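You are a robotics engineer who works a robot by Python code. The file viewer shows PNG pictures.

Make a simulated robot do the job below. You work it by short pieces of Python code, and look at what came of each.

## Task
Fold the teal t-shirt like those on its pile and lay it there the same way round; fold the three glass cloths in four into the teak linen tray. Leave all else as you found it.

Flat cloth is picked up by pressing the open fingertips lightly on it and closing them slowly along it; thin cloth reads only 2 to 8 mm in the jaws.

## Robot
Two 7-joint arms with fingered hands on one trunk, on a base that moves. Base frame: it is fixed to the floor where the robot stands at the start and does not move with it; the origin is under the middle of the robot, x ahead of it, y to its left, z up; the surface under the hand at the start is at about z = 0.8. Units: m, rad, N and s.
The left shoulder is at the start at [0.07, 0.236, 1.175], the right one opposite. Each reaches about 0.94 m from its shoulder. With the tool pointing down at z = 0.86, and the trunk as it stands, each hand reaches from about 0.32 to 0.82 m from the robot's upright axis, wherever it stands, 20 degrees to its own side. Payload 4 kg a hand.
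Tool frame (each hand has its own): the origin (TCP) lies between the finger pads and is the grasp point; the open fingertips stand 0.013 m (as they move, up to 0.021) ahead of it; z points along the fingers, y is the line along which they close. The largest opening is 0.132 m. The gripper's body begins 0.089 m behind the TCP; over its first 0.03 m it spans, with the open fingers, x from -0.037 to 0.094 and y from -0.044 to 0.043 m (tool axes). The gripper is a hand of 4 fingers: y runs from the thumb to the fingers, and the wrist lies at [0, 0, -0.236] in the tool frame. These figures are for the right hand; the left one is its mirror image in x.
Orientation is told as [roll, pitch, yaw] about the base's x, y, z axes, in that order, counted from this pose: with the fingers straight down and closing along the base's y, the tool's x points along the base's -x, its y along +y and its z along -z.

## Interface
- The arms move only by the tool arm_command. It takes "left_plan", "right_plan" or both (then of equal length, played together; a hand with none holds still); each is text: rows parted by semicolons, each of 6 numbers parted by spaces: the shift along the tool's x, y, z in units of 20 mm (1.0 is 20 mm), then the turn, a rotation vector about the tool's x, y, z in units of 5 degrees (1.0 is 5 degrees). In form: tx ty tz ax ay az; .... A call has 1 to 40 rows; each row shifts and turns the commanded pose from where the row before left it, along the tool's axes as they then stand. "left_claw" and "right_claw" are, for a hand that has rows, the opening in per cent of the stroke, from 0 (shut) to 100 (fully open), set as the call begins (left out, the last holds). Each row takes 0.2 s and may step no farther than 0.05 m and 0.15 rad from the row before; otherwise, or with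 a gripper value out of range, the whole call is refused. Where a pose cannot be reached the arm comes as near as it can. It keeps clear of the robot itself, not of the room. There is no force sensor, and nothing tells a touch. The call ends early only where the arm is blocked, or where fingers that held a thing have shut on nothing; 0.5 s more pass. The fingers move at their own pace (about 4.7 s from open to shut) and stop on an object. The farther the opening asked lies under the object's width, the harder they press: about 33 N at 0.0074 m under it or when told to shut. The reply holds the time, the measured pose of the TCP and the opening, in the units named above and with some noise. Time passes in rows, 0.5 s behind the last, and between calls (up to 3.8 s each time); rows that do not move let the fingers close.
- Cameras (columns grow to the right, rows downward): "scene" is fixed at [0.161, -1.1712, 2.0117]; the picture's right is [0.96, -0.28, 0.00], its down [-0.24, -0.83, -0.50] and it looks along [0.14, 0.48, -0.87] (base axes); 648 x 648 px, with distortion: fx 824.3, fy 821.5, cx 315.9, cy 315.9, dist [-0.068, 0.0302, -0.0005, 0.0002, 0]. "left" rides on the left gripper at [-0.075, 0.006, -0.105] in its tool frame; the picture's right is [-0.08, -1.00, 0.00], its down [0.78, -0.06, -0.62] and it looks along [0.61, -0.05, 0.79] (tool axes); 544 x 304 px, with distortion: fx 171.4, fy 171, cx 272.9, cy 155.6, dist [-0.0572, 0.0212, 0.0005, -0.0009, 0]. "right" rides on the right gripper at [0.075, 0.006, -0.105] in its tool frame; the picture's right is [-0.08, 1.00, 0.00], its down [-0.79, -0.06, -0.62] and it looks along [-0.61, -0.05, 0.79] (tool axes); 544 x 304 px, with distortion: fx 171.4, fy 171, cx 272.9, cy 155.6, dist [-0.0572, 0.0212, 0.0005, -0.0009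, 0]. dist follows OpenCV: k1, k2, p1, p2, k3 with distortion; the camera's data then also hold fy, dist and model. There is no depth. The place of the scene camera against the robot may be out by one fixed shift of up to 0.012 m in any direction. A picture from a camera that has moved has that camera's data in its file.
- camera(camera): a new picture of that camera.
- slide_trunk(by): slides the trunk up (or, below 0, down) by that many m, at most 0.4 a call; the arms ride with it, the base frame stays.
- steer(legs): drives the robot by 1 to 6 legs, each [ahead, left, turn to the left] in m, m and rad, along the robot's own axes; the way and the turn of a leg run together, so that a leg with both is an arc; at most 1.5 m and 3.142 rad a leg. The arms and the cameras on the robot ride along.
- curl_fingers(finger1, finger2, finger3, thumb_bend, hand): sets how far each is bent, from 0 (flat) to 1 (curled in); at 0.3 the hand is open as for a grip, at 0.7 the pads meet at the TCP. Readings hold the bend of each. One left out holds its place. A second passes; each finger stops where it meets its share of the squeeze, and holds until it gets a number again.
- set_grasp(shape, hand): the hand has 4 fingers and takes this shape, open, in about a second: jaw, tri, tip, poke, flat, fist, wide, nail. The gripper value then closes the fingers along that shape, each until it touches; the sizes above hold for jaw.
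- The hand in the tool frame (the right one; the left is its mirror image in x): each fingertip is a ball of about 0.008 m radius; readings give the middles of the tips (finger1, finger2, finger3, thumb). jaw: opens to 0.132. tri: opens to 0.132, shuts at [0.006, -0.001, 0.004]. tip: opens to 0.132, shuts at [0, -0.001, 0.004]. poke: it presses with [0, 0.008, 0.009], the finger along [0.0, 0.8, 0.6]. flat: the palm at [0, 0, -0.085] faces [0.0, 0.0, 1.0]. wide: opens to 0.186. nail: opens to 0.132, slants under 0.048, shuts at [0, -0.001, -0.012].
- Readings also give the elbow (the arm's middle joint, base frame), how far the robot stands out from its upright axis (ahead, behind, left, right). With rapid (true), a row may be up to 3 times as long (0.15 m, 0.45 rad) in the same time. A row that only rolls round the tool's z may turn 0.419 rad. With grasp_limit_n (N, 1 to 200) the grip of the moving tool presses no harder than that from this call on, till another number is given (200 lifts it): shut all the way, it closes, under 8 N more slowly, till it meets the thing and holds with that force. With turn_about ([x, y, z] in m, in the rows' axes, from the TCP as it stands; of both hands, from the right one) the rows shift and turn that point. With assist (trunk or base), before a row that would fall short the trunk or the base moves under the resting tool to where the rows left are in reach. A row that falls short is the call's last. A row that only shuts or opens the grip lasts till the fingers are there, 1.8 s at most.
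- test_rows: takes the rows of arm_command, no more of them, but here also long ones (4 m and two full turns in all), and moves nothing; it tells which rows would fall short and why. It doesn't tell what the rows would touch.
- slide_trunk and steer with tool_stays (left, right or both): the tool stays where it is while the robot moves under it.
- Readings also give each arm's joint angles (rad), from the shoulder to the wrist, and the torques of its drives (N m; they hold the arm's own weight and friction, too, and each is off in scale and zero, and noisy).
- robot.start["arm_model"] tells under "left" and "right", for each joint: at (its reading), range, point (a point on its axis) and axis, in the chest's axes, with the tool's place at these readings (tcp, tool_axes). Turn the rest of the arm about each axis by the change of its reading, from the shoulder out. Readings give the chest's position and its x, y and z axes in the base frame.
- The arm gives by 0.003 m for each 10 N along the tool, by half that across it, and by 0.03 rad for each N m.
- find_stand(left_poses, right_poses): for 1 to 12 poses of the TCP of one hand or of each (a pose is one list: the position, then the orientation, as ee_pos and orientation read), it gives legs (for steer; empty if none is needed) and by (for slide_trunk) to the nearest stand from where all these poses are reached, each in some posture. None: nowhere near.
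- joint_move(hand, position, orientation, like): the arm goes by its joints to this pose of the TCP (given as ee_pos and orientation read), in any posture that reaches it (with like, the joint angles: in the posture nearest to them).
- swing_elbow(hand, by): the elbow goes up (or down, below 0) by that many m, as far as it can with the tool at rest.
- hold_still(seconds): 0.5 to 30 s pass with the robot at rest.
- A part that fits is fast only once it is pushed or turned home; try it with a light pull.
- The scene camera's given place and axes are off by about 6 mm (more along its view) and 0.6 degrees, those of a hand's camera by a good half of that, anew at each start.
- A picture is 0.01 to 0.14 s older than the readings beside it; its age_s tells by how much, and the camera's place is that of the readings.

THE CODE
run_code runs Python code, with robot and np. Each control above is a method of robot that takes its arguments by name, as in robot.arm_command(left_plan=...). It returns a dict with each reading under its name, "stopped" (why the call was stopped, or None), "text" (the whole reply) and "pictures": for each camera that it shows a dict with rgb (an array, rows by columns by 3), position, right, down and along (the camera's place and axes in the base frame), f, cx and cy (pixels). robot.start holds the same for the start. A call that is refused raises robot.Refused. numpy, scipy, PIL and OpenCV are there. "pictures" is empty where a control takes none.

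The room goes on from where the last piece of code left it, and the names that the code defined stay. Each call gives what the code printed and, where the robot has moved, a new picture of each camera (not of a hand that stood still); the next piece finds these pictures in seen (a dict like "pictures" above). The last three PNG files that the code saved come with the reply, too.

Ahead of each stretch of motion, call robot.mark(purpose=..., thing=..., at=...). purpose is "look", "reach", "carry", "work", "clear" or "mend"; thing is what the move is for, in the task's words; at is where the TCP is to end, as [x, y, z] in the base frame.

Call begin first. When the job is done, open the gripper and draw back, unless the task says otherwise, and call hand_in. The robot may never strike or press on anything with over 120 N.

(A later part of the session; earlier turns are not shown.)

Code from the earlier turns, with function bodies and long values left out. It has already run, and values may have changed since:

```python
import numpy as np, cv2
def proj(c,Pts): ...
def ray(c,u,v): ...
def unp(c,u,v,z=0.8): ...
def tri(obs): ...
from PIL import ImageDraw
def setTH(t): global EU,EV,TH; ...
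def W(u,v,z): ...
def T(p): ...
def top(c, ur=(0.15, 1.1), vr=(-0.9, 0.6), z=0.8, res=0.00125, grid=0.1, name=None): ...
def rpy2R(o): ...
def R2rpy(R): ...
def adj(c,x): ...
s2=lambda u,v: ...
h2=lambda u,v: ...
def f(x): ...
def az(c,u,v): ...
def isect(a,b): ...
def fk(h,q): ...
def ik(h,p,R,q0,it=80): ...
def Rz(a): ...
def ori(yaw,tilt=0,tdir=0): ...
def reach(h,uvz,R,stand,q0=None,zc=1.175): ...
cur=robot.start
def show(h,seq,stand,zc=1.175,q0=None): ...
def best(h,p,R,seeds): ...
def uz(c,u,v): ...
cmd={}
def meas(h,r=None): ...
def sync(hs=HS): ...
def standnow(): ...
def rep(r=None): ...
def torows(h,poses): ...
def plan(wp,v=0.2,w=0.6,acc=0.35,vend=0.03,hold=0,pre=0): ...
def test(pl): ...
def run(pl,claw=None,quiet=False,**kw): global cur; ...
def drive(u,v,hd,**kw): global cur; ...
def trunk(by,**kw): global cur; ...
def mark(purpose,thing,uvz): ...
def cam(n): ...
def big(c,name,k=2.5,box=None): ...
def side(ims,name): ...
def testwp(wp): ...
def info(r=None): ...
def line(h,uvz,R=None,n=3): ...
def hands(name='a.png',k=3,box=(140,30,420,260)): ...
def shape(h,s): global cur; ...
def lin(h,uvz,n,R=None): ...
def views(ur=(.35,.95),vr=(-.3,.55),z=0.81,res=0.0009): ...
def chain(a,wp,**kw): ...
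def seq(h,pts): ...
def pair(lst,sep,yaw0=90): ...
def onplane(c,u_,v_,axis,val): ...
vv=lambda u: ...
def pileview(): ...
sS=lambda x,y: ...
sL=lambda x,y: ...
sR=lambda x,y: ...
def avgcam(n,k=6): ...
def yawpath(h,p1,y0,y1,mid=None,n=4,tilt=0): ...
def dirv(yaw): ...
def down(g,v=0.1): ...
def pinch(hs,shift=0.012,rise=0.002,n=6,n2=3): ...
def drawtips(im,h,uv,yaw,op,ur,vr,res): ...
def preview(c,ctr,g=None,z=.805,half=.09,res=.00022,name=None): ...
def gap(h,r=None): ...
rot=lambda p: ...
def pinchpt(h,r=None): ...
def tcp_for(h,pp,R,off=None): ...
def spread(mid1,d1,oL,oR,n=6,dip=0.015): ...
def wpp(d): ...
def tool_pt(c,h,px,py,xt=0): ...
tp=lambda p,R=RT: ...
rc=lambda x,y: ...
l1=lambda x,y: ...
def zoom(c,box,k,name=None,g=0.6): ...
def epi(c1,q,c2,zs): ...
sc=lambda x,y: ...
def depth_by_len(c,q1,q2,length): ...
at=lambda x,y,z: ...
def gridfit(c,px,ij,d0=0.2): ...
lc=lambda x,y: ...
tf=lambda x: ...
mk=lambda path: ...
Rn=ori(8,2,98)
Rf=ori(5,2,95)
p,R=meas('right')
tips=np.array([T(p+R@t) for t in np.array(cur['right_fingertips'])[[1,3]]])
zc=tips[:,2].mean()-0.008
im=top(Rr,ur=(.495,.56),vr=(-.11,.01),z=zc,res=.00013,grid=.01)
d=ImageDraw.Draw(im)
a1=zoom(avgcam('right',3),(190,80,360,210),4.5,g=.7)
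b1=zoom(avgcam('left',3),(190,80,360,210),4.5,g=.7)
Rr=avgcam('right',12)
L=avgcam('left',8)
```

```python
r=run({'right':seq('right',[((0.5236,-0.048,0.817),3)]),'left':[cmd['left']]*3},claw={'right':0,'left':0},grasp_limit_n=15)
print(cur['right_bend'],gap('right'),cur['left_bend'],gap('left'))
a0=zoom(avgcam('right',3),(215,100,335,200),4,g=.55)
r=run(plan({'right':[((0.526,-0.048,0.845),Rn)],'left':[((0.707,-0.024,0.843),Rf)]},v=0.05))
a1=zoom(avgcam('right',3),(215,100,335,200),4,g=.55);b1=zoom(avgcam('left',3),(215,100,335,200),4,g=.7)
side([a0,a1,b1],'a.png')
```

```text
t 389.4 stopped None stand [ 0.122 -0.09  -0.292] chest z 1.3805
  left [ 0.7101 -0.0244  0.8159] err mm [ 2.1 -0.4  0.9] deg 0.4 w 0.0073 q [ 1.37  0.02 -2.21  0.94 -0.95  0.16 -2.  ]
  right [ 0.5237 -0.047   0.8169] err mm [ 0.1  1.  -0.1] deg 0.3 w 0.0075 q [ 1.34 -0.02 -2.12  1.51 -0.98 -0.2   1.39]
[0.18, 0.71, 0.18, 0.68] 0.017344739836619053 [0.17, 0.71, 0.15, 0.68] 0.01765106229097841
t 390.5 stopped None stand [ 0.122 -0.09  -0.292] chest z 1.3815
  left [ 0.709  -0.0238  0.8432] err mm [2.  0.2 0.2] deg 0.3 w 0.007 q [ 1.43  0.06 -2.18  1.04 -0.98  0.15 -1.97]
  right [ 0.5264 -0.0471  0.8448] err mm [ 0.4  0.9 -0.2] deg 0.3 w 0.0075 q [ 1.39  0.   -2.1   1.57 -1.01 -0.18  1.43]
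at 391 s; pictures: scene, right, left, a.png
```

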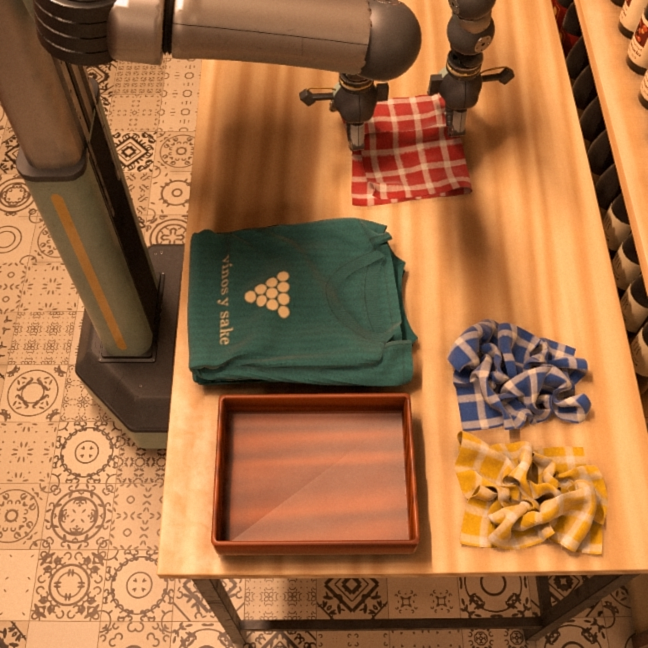

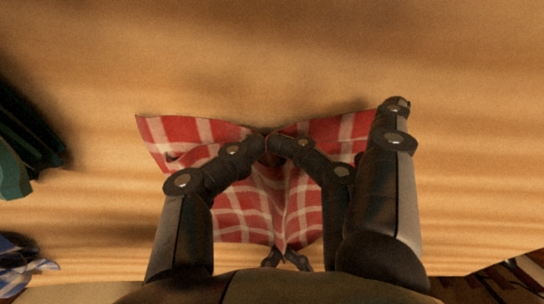

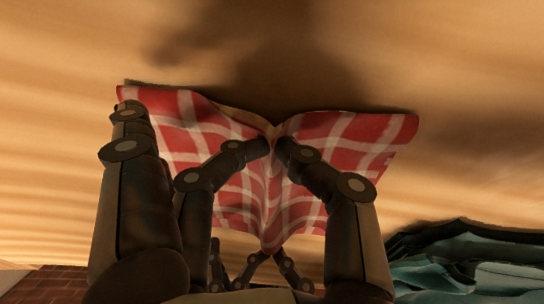

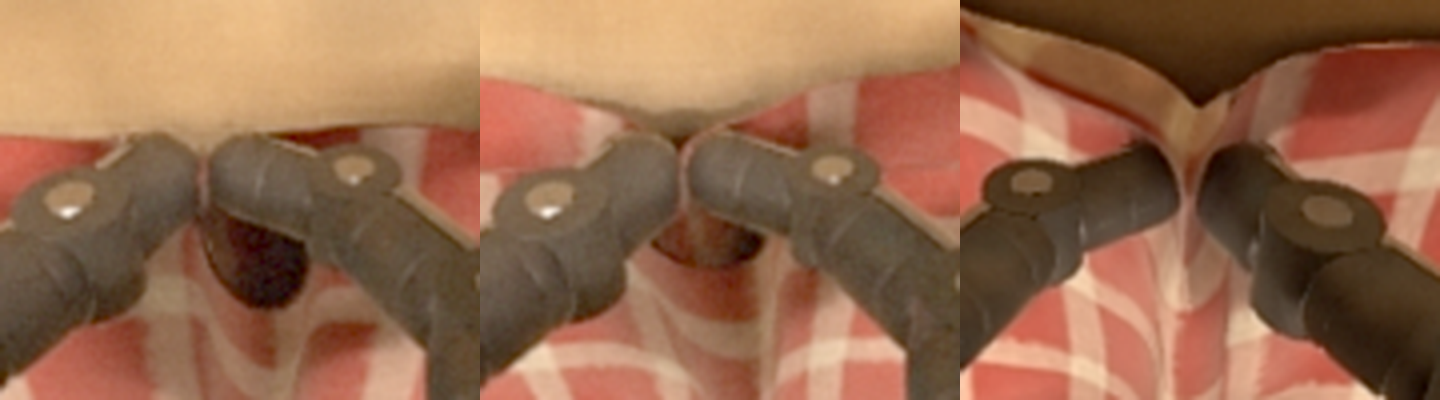

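```python
for st in [(0.06,-0.42,-40),(0.08,-0.43,-35)]:
    print(st)
    show('right',[((0.356,-0.60,1.07),(0,0,0)),((0.356,-0.63,0.96),(0,0,0)),((0.356,-0.745,0.84),(0,0,0))],st,zc=1.381)
    show('left',[((0.538,-0.60,1.07),(0,0,0)),((0.538,-0.63,0.96),(0,0,0)),((0.538,-0.745,0.84),(0,0,0))],st,zc=1.381)
print(cur['stands out'])
```

```text
(0.06, -0.42, -40)
r (0.356, -0.6, 1.07) (0, 0, 0) err 0.000 [ 1.83  0.02 -1.79  2.03 -1.26  0.14  1.3 ] elb [ 0.23 -0.84  1.46]
r (0.356, -0.63, 0.96) (0, 0, 0) err 0.000 [ 1.64  0.04 -2.01  1.91 -1.14 -0.07  1.15] elb [ 0.24 -0.85  1.39]
r (0.356, -0.745, 0.84) (0, 0, 0) err 0.000 [ 1.47  0.19 -2.22  1.64 -0.91 -0.14  0.73] elb [ 0.19 -0.9   1.33]
l (0.538, -0.6, 1.07) (0, 0, 0) err 0.000 [ 1.8   0.64 -1.87  1.93 -1.35  0.12 -1.17] elb [ 0.6  -0.33  1.44]
l (0.538, -0.63, 0.96) (0, 0, 0) err 0.000 [ 1.6   0.51 -1.96  1.72 -1.19 -0.03 -1.24] elb [ 0.6  -0.38  1.38]
l (0.538, -0.745, 0.84) (0, 0, 0) err 0.000 [ 1.35  0.08 -2.05  1.   -1.04  0.07 -1.45] elb [ 0.52 -0.5   1.29]
(0.08, -0.43, -35)
r (0.356, -0.6, 1.07) (0, 0, 0) err 0.000 [ 1.82  0.1  -1.79  2.17 -1.27  0.11  1.44] elb [ 0.27 -0.86  1.46]
r (0.356, -0.63, 0.96) (0, 0, 0) err 0.000 [ 1.63  0.13 -2.01  2.05 -1.16 -0.14  1.27] elb [ 0.27 -0.87  1.39]
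r (0.356, -0.745, 0.84) (0, 0, 0) err 0.000 [ 1.46  0.33 -2.22  1.78 -0.91 -0.23  0.8 ] elb [ 0.22 -0.92  1.33]
l (0.538, -0.6, 1.07) (0, 0, 0) err 0.000 [ 1.78  0.53 -1.84  1.93 -1.35  0.12 -1.14] elb [ 0.61 -0.33  1.44]
l (0.538, -0.63, 0.96) (0, 0, 0) err 0.000 [ 1.59  0.4  -1.95  1.72 -1.2  -0.04 -1.23] elb [ 0.6  -0.38  1.38]
l (0.538, -0.745, 0.84) (0, 0, 0) err 0.000 [ 1.34 -0.03 -2.05  0.98 -1.06  0.06 -1.45] elb [ 0.52 -0.5   1.29]
[0.69, 0.29, 0.31, 0.3]
at 391 s; pictures: none, as the robot has not moved
```

```python
def inline(lst,sep,tilt=0):
    "lst of (u,v,z,az[,tilt]): right hand near, left hand far, fingers to the left of the line"
    wp={'left':[],'right':[]}
    for e in lst:
        u,v,z,az=e[:4];t_=e[4] if len(e)>4 else tilt
        d=np.array([np.cos(np.radians(az)),np.sin(np.radians(az))])*sep/2
        wp['left'].append(((u+d[0],v+d[1],z-0.001),ori(az,t_,az+90)));wp['right'].append(((u-d[0],v-d[1],z+0.001),ori(az,t_,az+90)))
    return wp
pl_,pr_=T(cmd['left'][0]),T(cmd['right'][0]);print((pl_+pr_)/2,np.linalg.norm(pl_-pr_))
SEP=0.180
wp=inline([(0.615,-0.036,0.91,7),(0.605,-0.035,0.98,9),(0.565,-0.028,1.045,22),(0.521,-0.021,1.07,35)],SEP)
mark('carry','red glass cloth',wp['right'][-1][0])
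pl=plan(wp,v=0.11,w=0.45,acc=0.2,hold=1)
t=test(pl);print(t['text'][:30])
if 'short' not in t['text']:
    r=run(pl)
    S=avgcam('scene',2);zoom(S,(260,0,480,200),4.5,'s.png',g=.9);hands()
```

```text
[ 0.6165 -0.036   0.844 ] 0.18259518065929334
17 rows: every row is in reach
left fingertips at the last pose, as now bent (base frame): [[0.575, -0.037, 1.07], [0.58, -0.121, 1.066], [0.531, -0.052, 1.07], [0.586, -0.138, 1.067]]
right fingertips at the last pose, as now bent (base frame): [[0.362, -0.115, 1.069], [0.41, -0.181, 1.067], [0.408, -0.107, 1.066], [0.416, -0.197, 1.068]]
every row is in reach
left fin
t 395.0 stopped None stand [ 0.122 -0.09  -0.292] chest z 1.3818
  left [0.5952 0.0311 1.0688] err mm [ 0.5  0.4 -0.2] deg 0.4 w 0.007 q [ 1.9   0.5  -1.98  1.98 -1.22  0.16 -1.08]
  right [ 0.4469 -0.0715  1.0702] err mm [-0.4  1.2 -0.8] deg 0.4 w 0.0075 q [ 1.86  0.09 -1.81  2.2  -1.23  0.11  1.48]
at 396 s; pictures: scene, right, left, s.png, a.png
```

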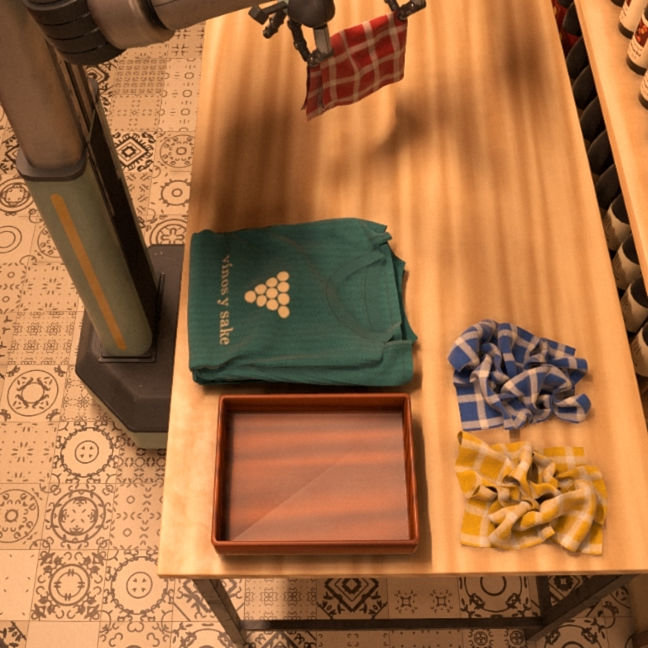

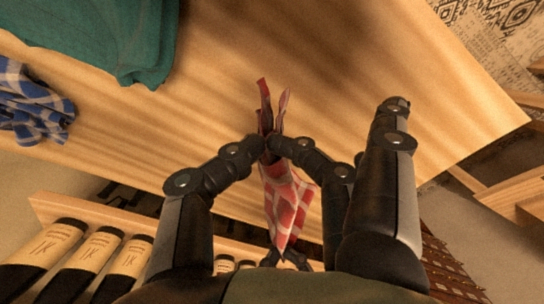

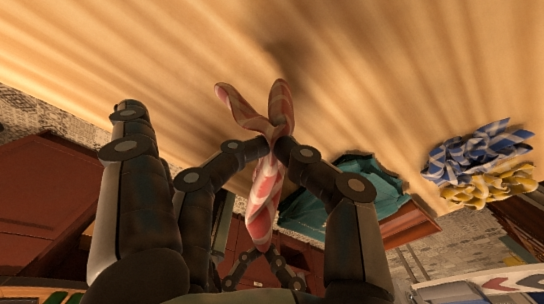

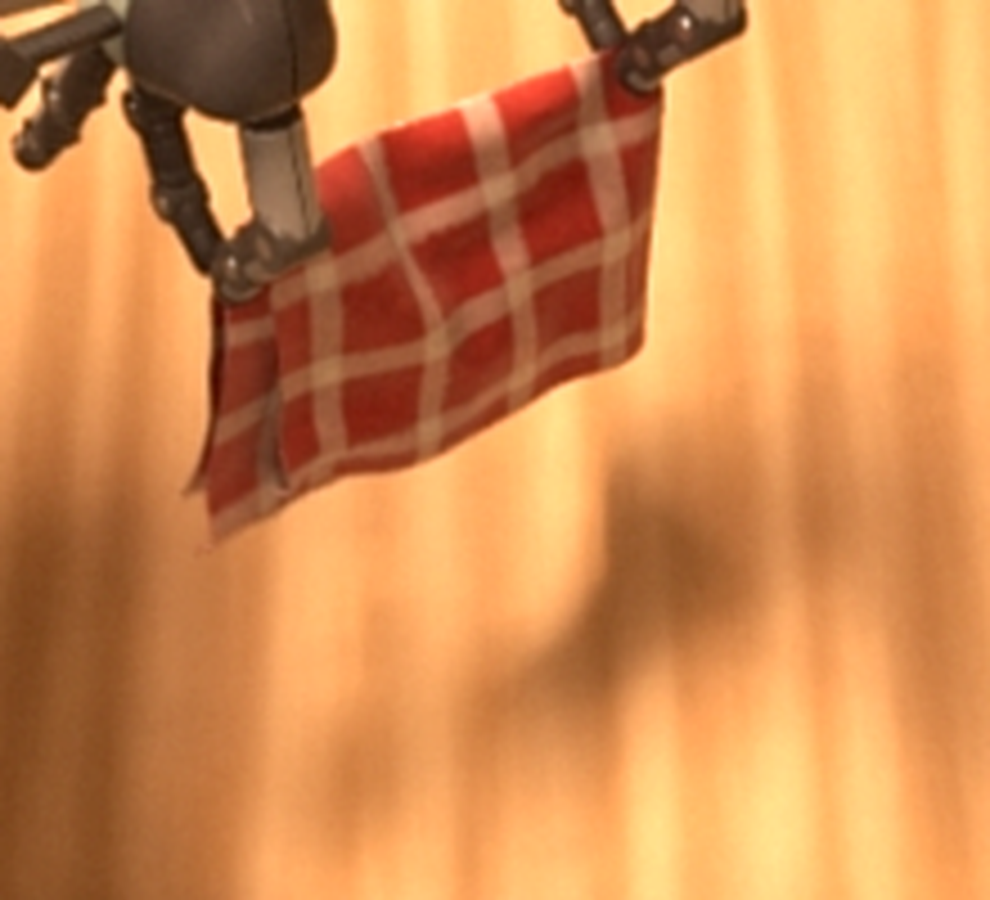

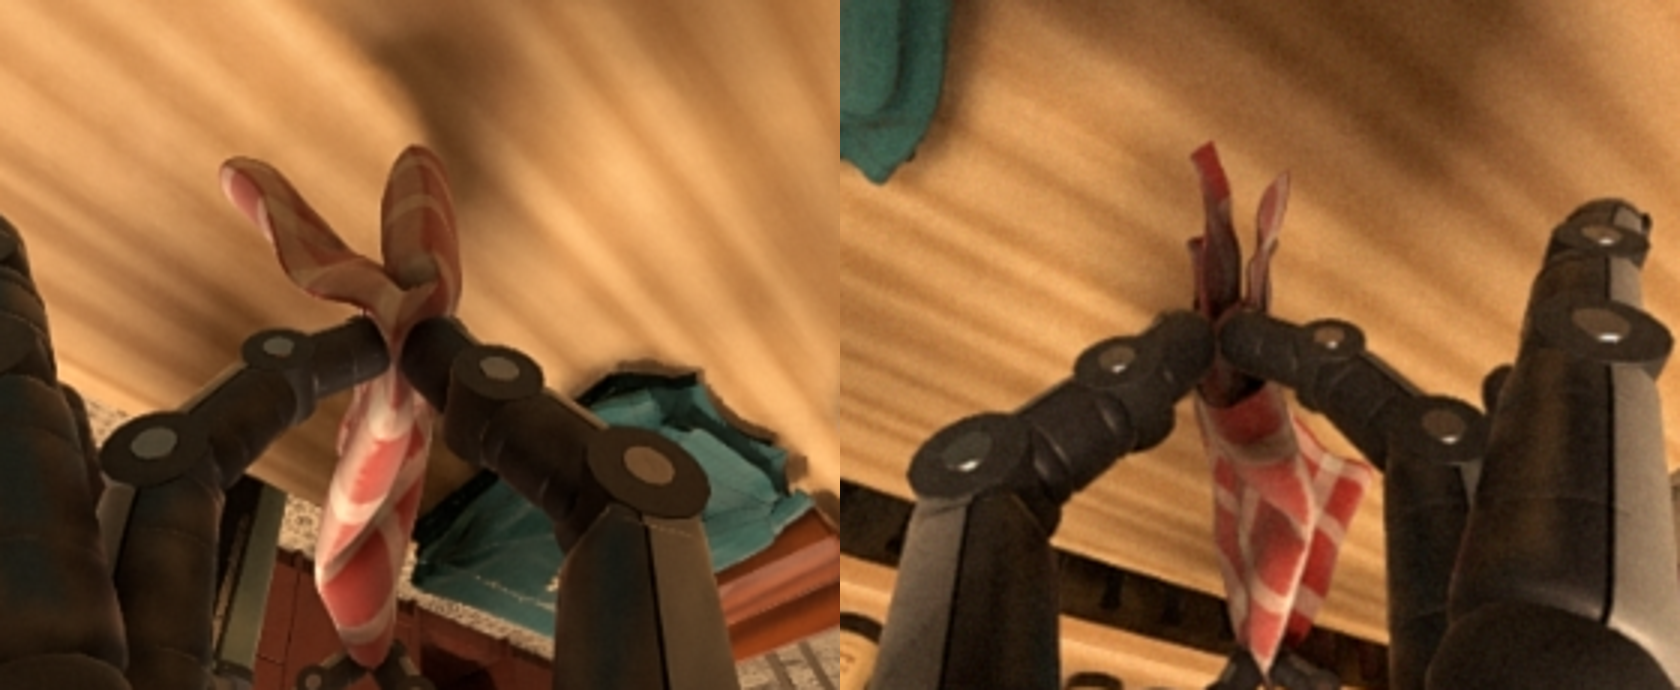

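```python
mark('carry','red glass cloth',(0.356,-0.60,1.07))
r=drive(0.08,-0.43,-35)
S=avgcam('scene',2);L=avgcam('left',3);Rr=avgcam('right',3)
side([top(c,ur=(.25,.65),vr=(-.85,-.45),z=.854,res=.0006,grid=.05) for c in (Rr,L)],'a.png')
```

```text
t 398.6 stopped None stand [  0.085  -0.424 -34.555] chest z 1.3816
  left [ 0.5397 -0.5934  1.069 ] err mm [0. 0. 0.] deg 0.0 w 0.007 q [ 1.9   0.5  -1.98  1.98 -1.22  0.16 -1.08]
  right [ 0.36   -0.5935  1.0693] err mm [0. 0. 0.] deg 0.0 w 0.0075 q [ 1.86  0.08 -1.81  2.19 -1.23  0.11  1.48]
at 399 s; pictures: scene, right, left, a.png
```

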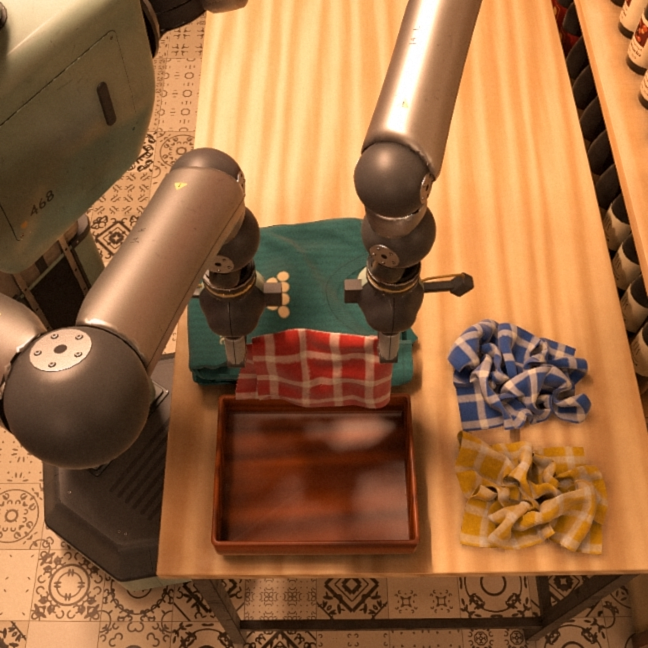

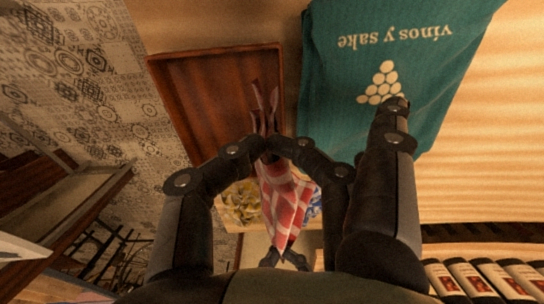

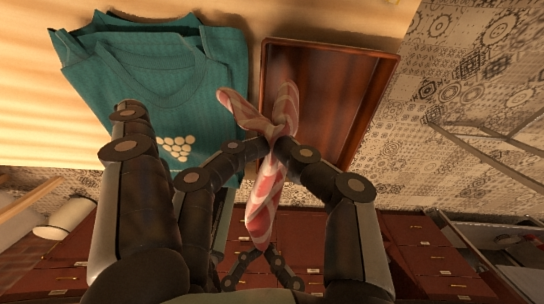

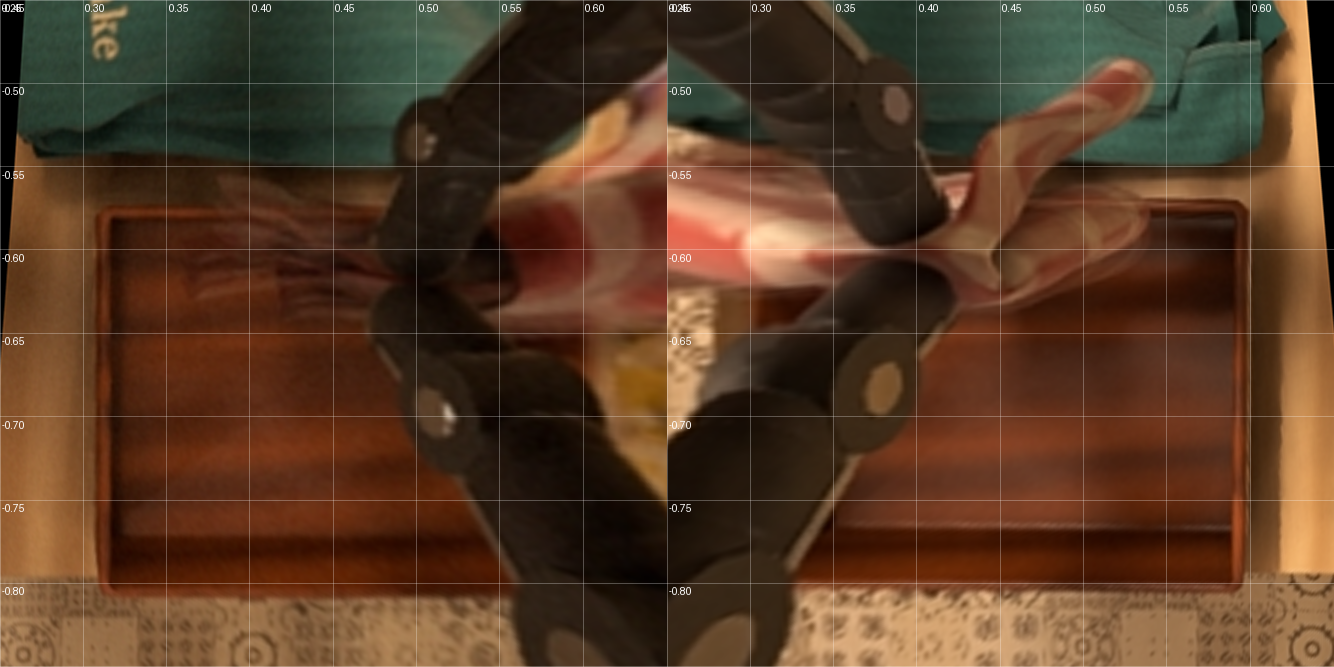

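```python
wp=inline([(0.448,-0.612,1.0,0),(0.448,-0.622,0.962,0),(0.448,-0.655,0.942,0),(0.448,-0.705,0.897,0),(0.448,-0.738,0.86,0),(0.448,-0.750,0.842,0)],SEP)
mark('carry','red glass cloth',wp['right'][-1][0])
pl=plan(wp,v=0.08,acc=0.2,vend=0.02,hold=1)
t=test(pl);print(t['text'][:30])
if 'short' not in t['text']:
    r=run(pl)
    S=avgcam('scene',2);zoom(S,(195,370,440,570),4,'s.png',g=.8);hands(k=2,box=(90,20,480,280))
```

```text
21 rows: every row is in reach
left fingertips at the last pose, as now bent (base frame): [[0.366, -0.786, 0.842], [0.323, -0.858, 0.838], [0.322, -0.774, 0.842], [0.318, -0.876, 0.839]]
right fingertips at the last pose, as now bent (base frame): [[0.148, -0.729, 0.842], [0.149, -0.811, 0.84], [0.19, -0.749, 0.839], [0.144, -0.828, 0.841]]
every row is in reach
left fin
t 404.6 stopped None stand [  0.085  -0.424 -34.555] chest z 1.3814
  left [ 0.5376 -0.75    0.8412] err mm [-0.4 -0.   0.2] deg 0.2 w 0.007 q [ 1.41 -0.08 -2.18  1.02 -0.97  0.15 -1.34]
  right [ 0.3587 -0.7487  0.8428] err mm [ 0.7  1.3 -0.2] deg 0.2 w 0.0075 q [ 1.47  0.36 -2.21  1.82 -0.93 -0.26  0.8 ]
at 405 s; pictures: scene, right, left, s.png, a.png
```

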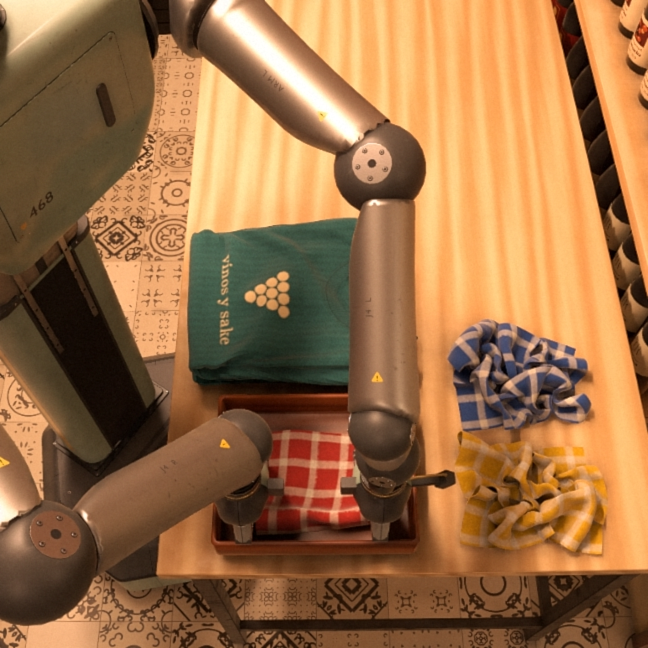

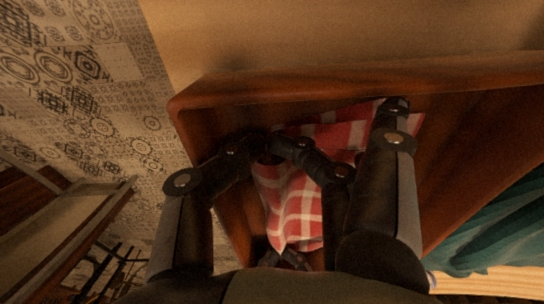

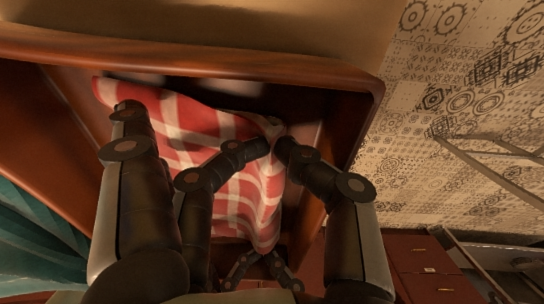

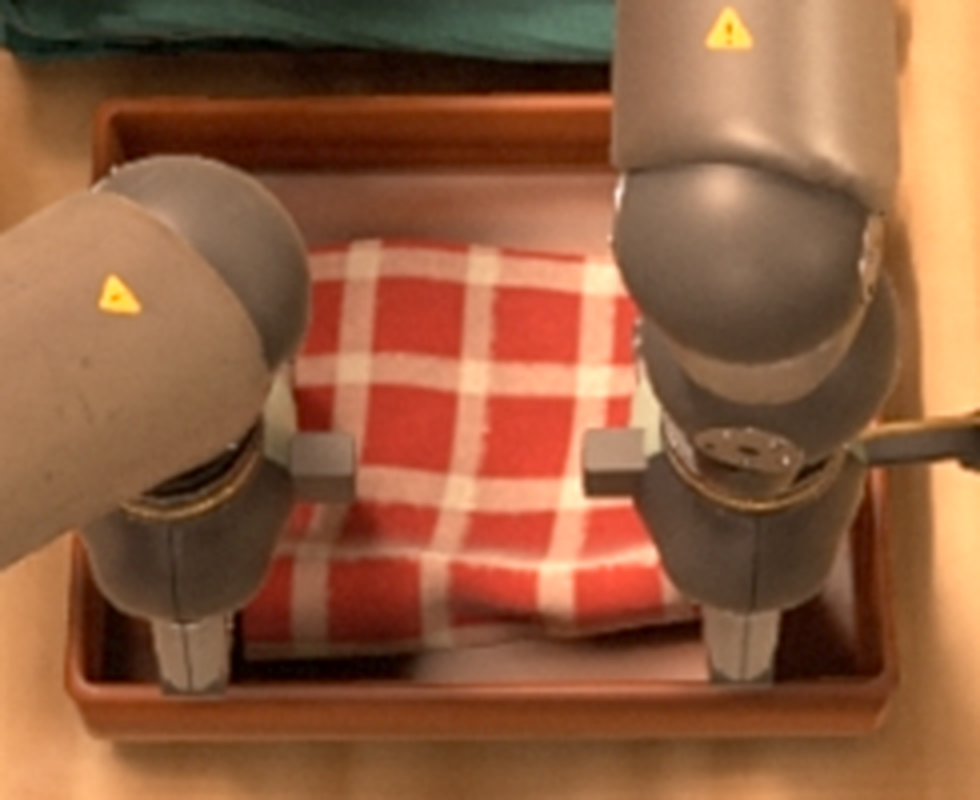

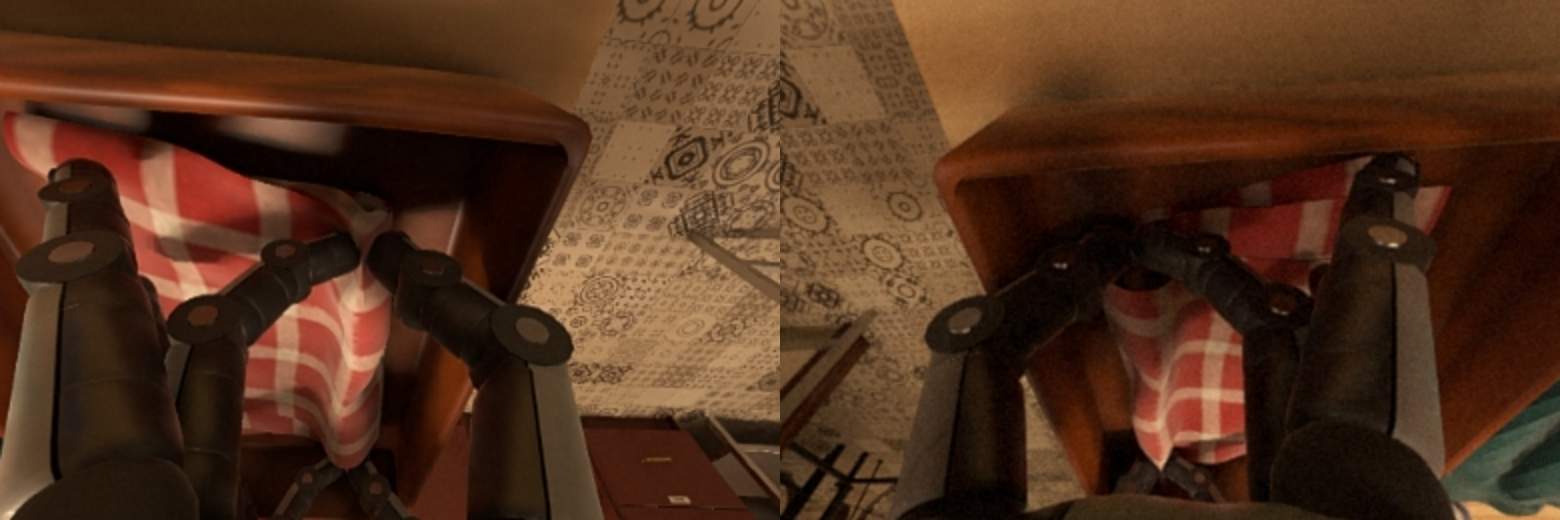

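```python
r=run(plan(inline([(0.448,-0.751,0.834,0)],SEP),v=0.04),quiet=True)
mark('clear','red glass cloth',(0.358,-0.745,0.94))
r=run(plan(inline([(0.448,-0.751,0.86,0),(0.448,-0.74,0.95,0)],SEP),v=0.08,pre=3),claw={'left':0.018,'right':0.018})
S=avgcam('scene',2);zoom(S,(195,370,440,570),4,'s.png',g=.8);hands(k=2,box=(90,20,480,280))
```

```text
t 409.1 stopped None stand [  0.085  -0.424 -34.555] chest z 1.3814
  left [ 0.538  -0.7406  0.949 ] err mm [ 0.  -0.6  0. ] deg 0.2 w 0.017 q [ 1.62  0.05 -2.05  1.32 -1.11  0.16 -1.24]
  right [ 0.3584 -0.7397  0.9511] err mm [0.4 0.3 0.1] deg 0.3 w 0.017 q [ 1.65  0.43 -2.07  2.05 -1.13 -0.15  0.96]
at 409 s; pictures: scene, right, left, s.png, a.png
```

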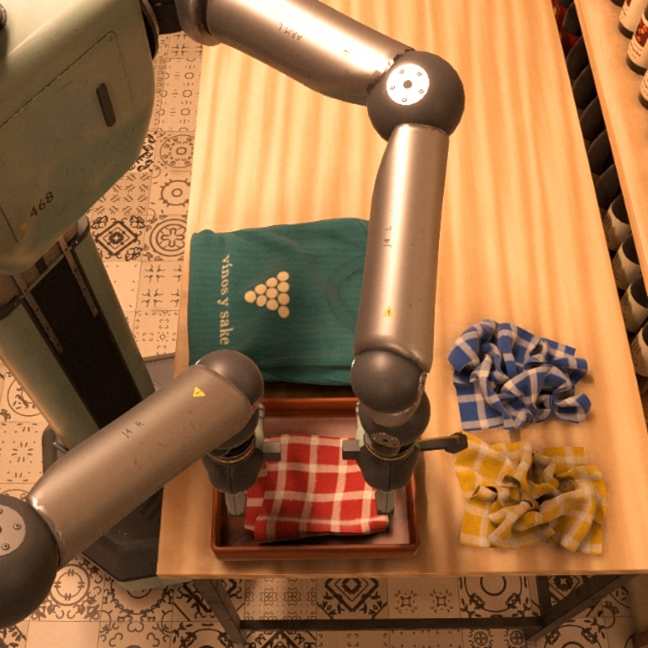

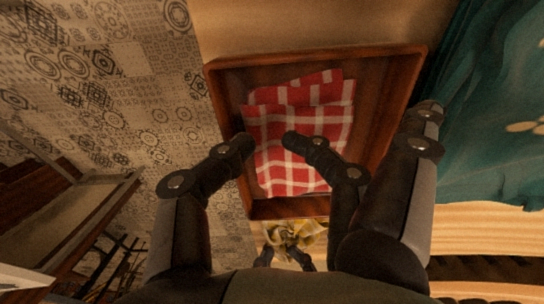

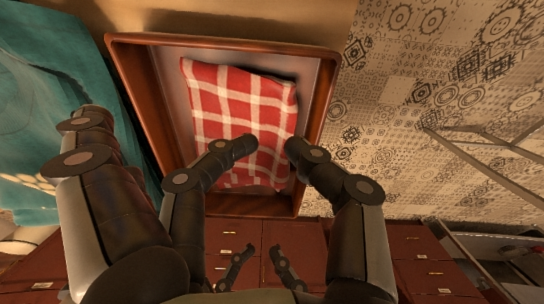

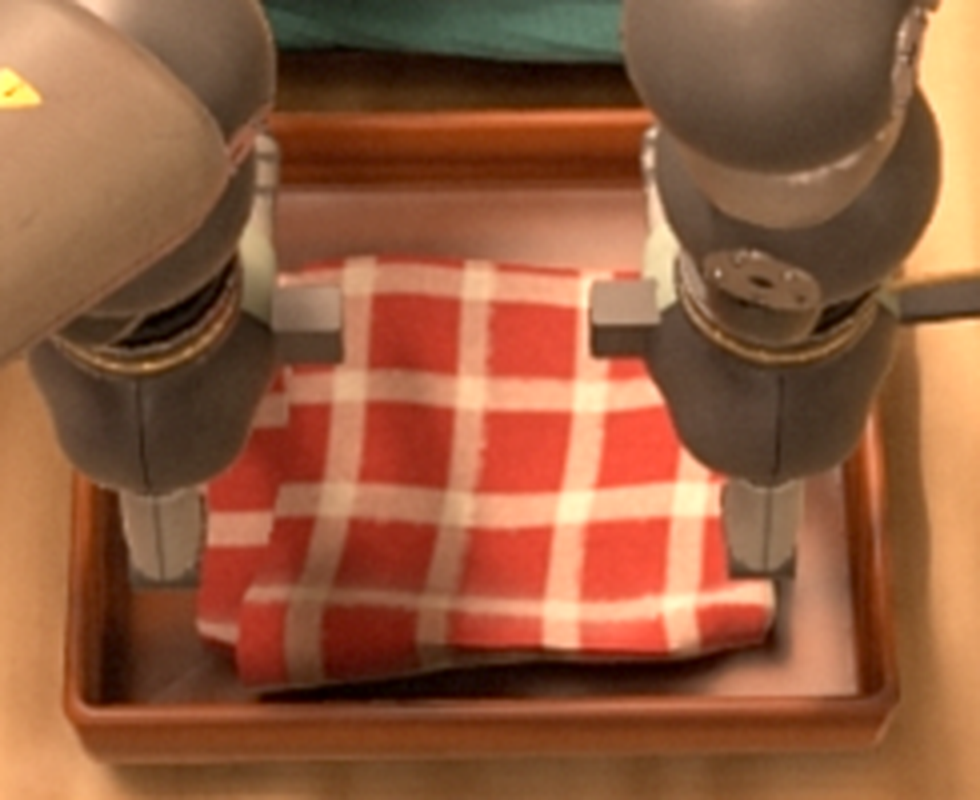

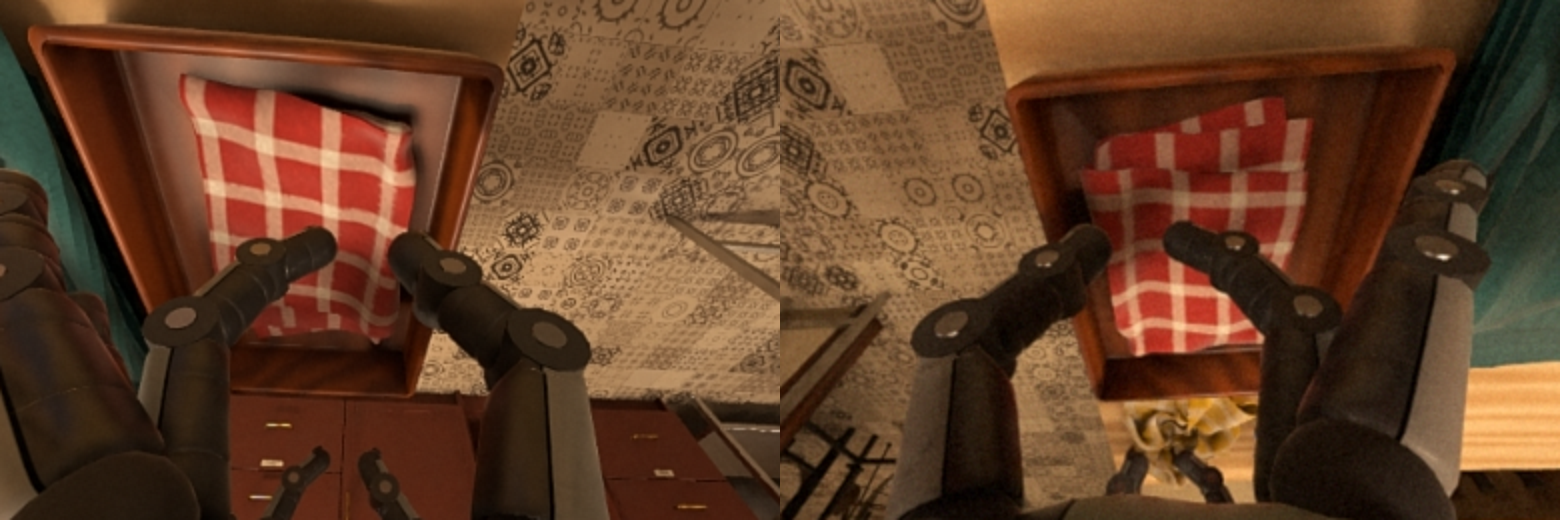

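```python
S=avgcam('scene',6);L=avgcam('left',6);Rr=avgcam('right',8)
side([top(Rr,ur=(.30,.50),vr=(-.81,-.57),z=.815,res=.0003,grid=.02),top(L,ur=(.42,.62),vr=(-.81,-.57),z=.815,res=.0003,grid=.02)],'a.png')
top(S,ur=(.62,.93),vr=(-.83,-.38),z=.808,res=.0004,grid=.02,name='b.png')
zoom(S,(435,310,615,445),6.5,'c.png',g=.8)
```

```text
at 409 s; pictures: a.png, b.png, c.png
```

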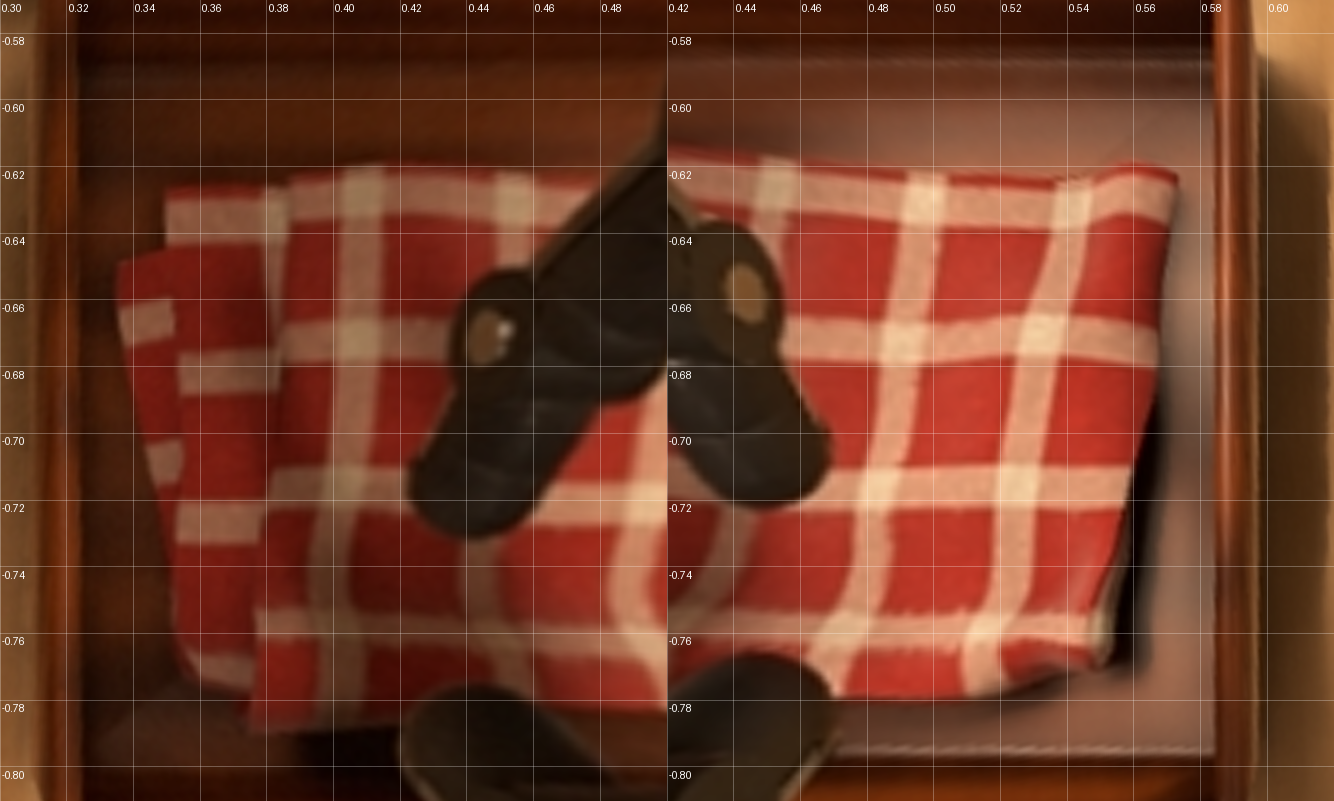

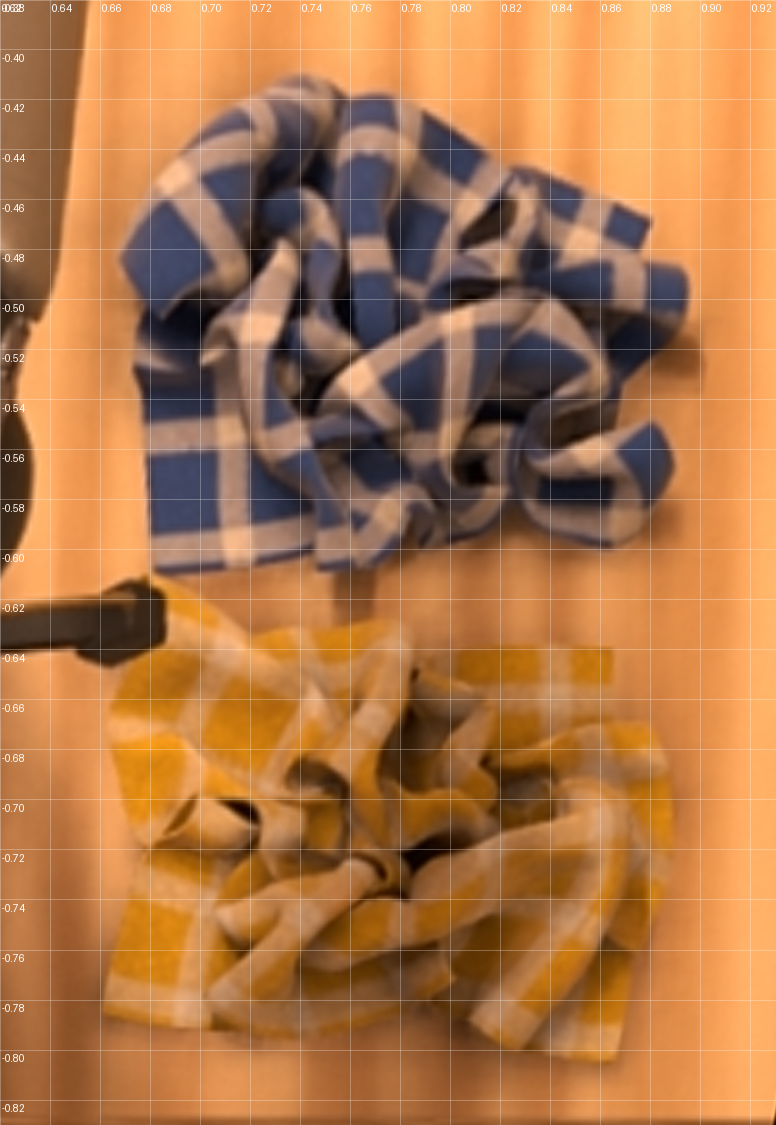

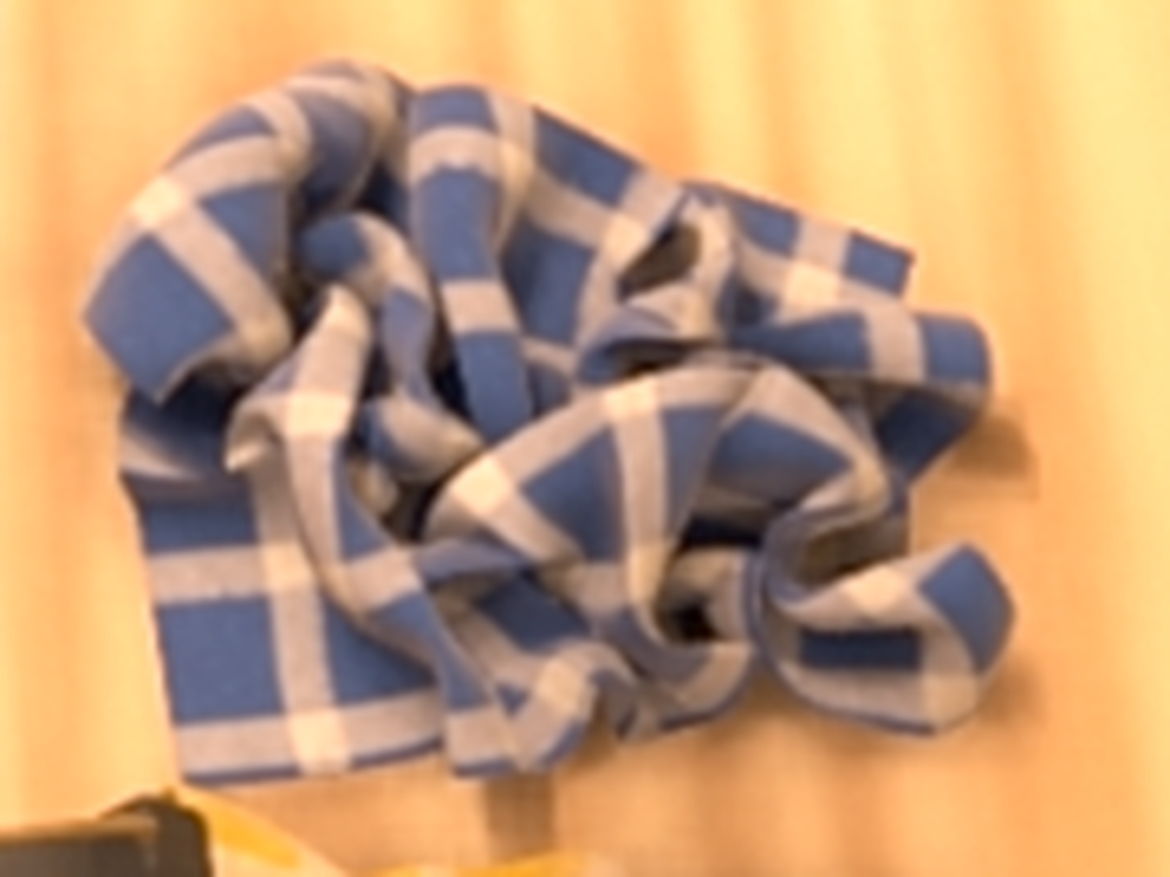

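```python
mark('reach','blue glass cloth',(0.705,-0.582,0.815))
st=standnow();print(st)
def rob(a,l,z):
    u0,v0,h=standnow();h=np.radians(h);return (u0+a*np.cos(h)-l*np.sin(h),v0+a*np.sin(h)+l*np.cos(h),z)
Rb=ori(2,2,92)
wp={'left':[((0.60,-0.68,0.965),ori(0)),((0.685,-0.605,0.93),ori(1)),((0.703,-0.585,0.875),Rb)],
    'right':[((0.37,-0.76,1.02),ori(15,18,55)),((0.385,-0.78,1.08),ori(35,42,55)),(rob(0.46,-0.13,1.12),ori(55,65,55))]}
pl=plan(wp,v=0.14,w=0.7)
t=test(pl);print(t['text'][:30])
if 'short' not in t['text']:
    r=run(pl,claw={'left':0.04,'right':0.032})
    L=avgcam('left',5)
    preview(L,(0.71,-0.57),((0.703,-0.585),2,0.04),z=0.805,half=.085,res=.00022,name='a.png');zoom(L,(130,30,420,240),3.5,'b.png',g=.8)
```

```text
(np.float64(0.08540803396554755), np.float64(-0.42370620450276614), np.float64(-34.554623955894705))
14 rows: every row is in reach
left fingertips at the last pose, as now bent (base frame): [[0.57, -0.656, 0.89], [0.528, -0.733, 0.87], [0.525, -0.645, 0.89], [0.519, -0.768, 0.87]]
right fingertips at the last pose, as now bent (base frame): [[0.091, -0.801, 1.103], [0.16, -0.85, 1.118], [0.101, -0.787, 1.146], [0.183, -0.878, 1.118]]
every row is in reach
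left fin
t 413.1 stopped None stand [  0.085  -0.424 -34.555] chest z 1.3815
  left [ 0.7034 -0.584   0.875 ] err mm [0.4 1.  0. ] deg 0.2 w 0.0382 q [ 1.51  0.38 -2.18  1.18 -0.99  0.17 -1.64]
  right [ 0.3905 -0.7907  1.1202] err mm [0.  1.  0.2] deg 0.2 w 0.0305 q [ 1.62  1.23 -2.01  2.01 -0.33  0.62 -0.57]
at 413 s; pictures: scene, right, left, a.png, b.png
```

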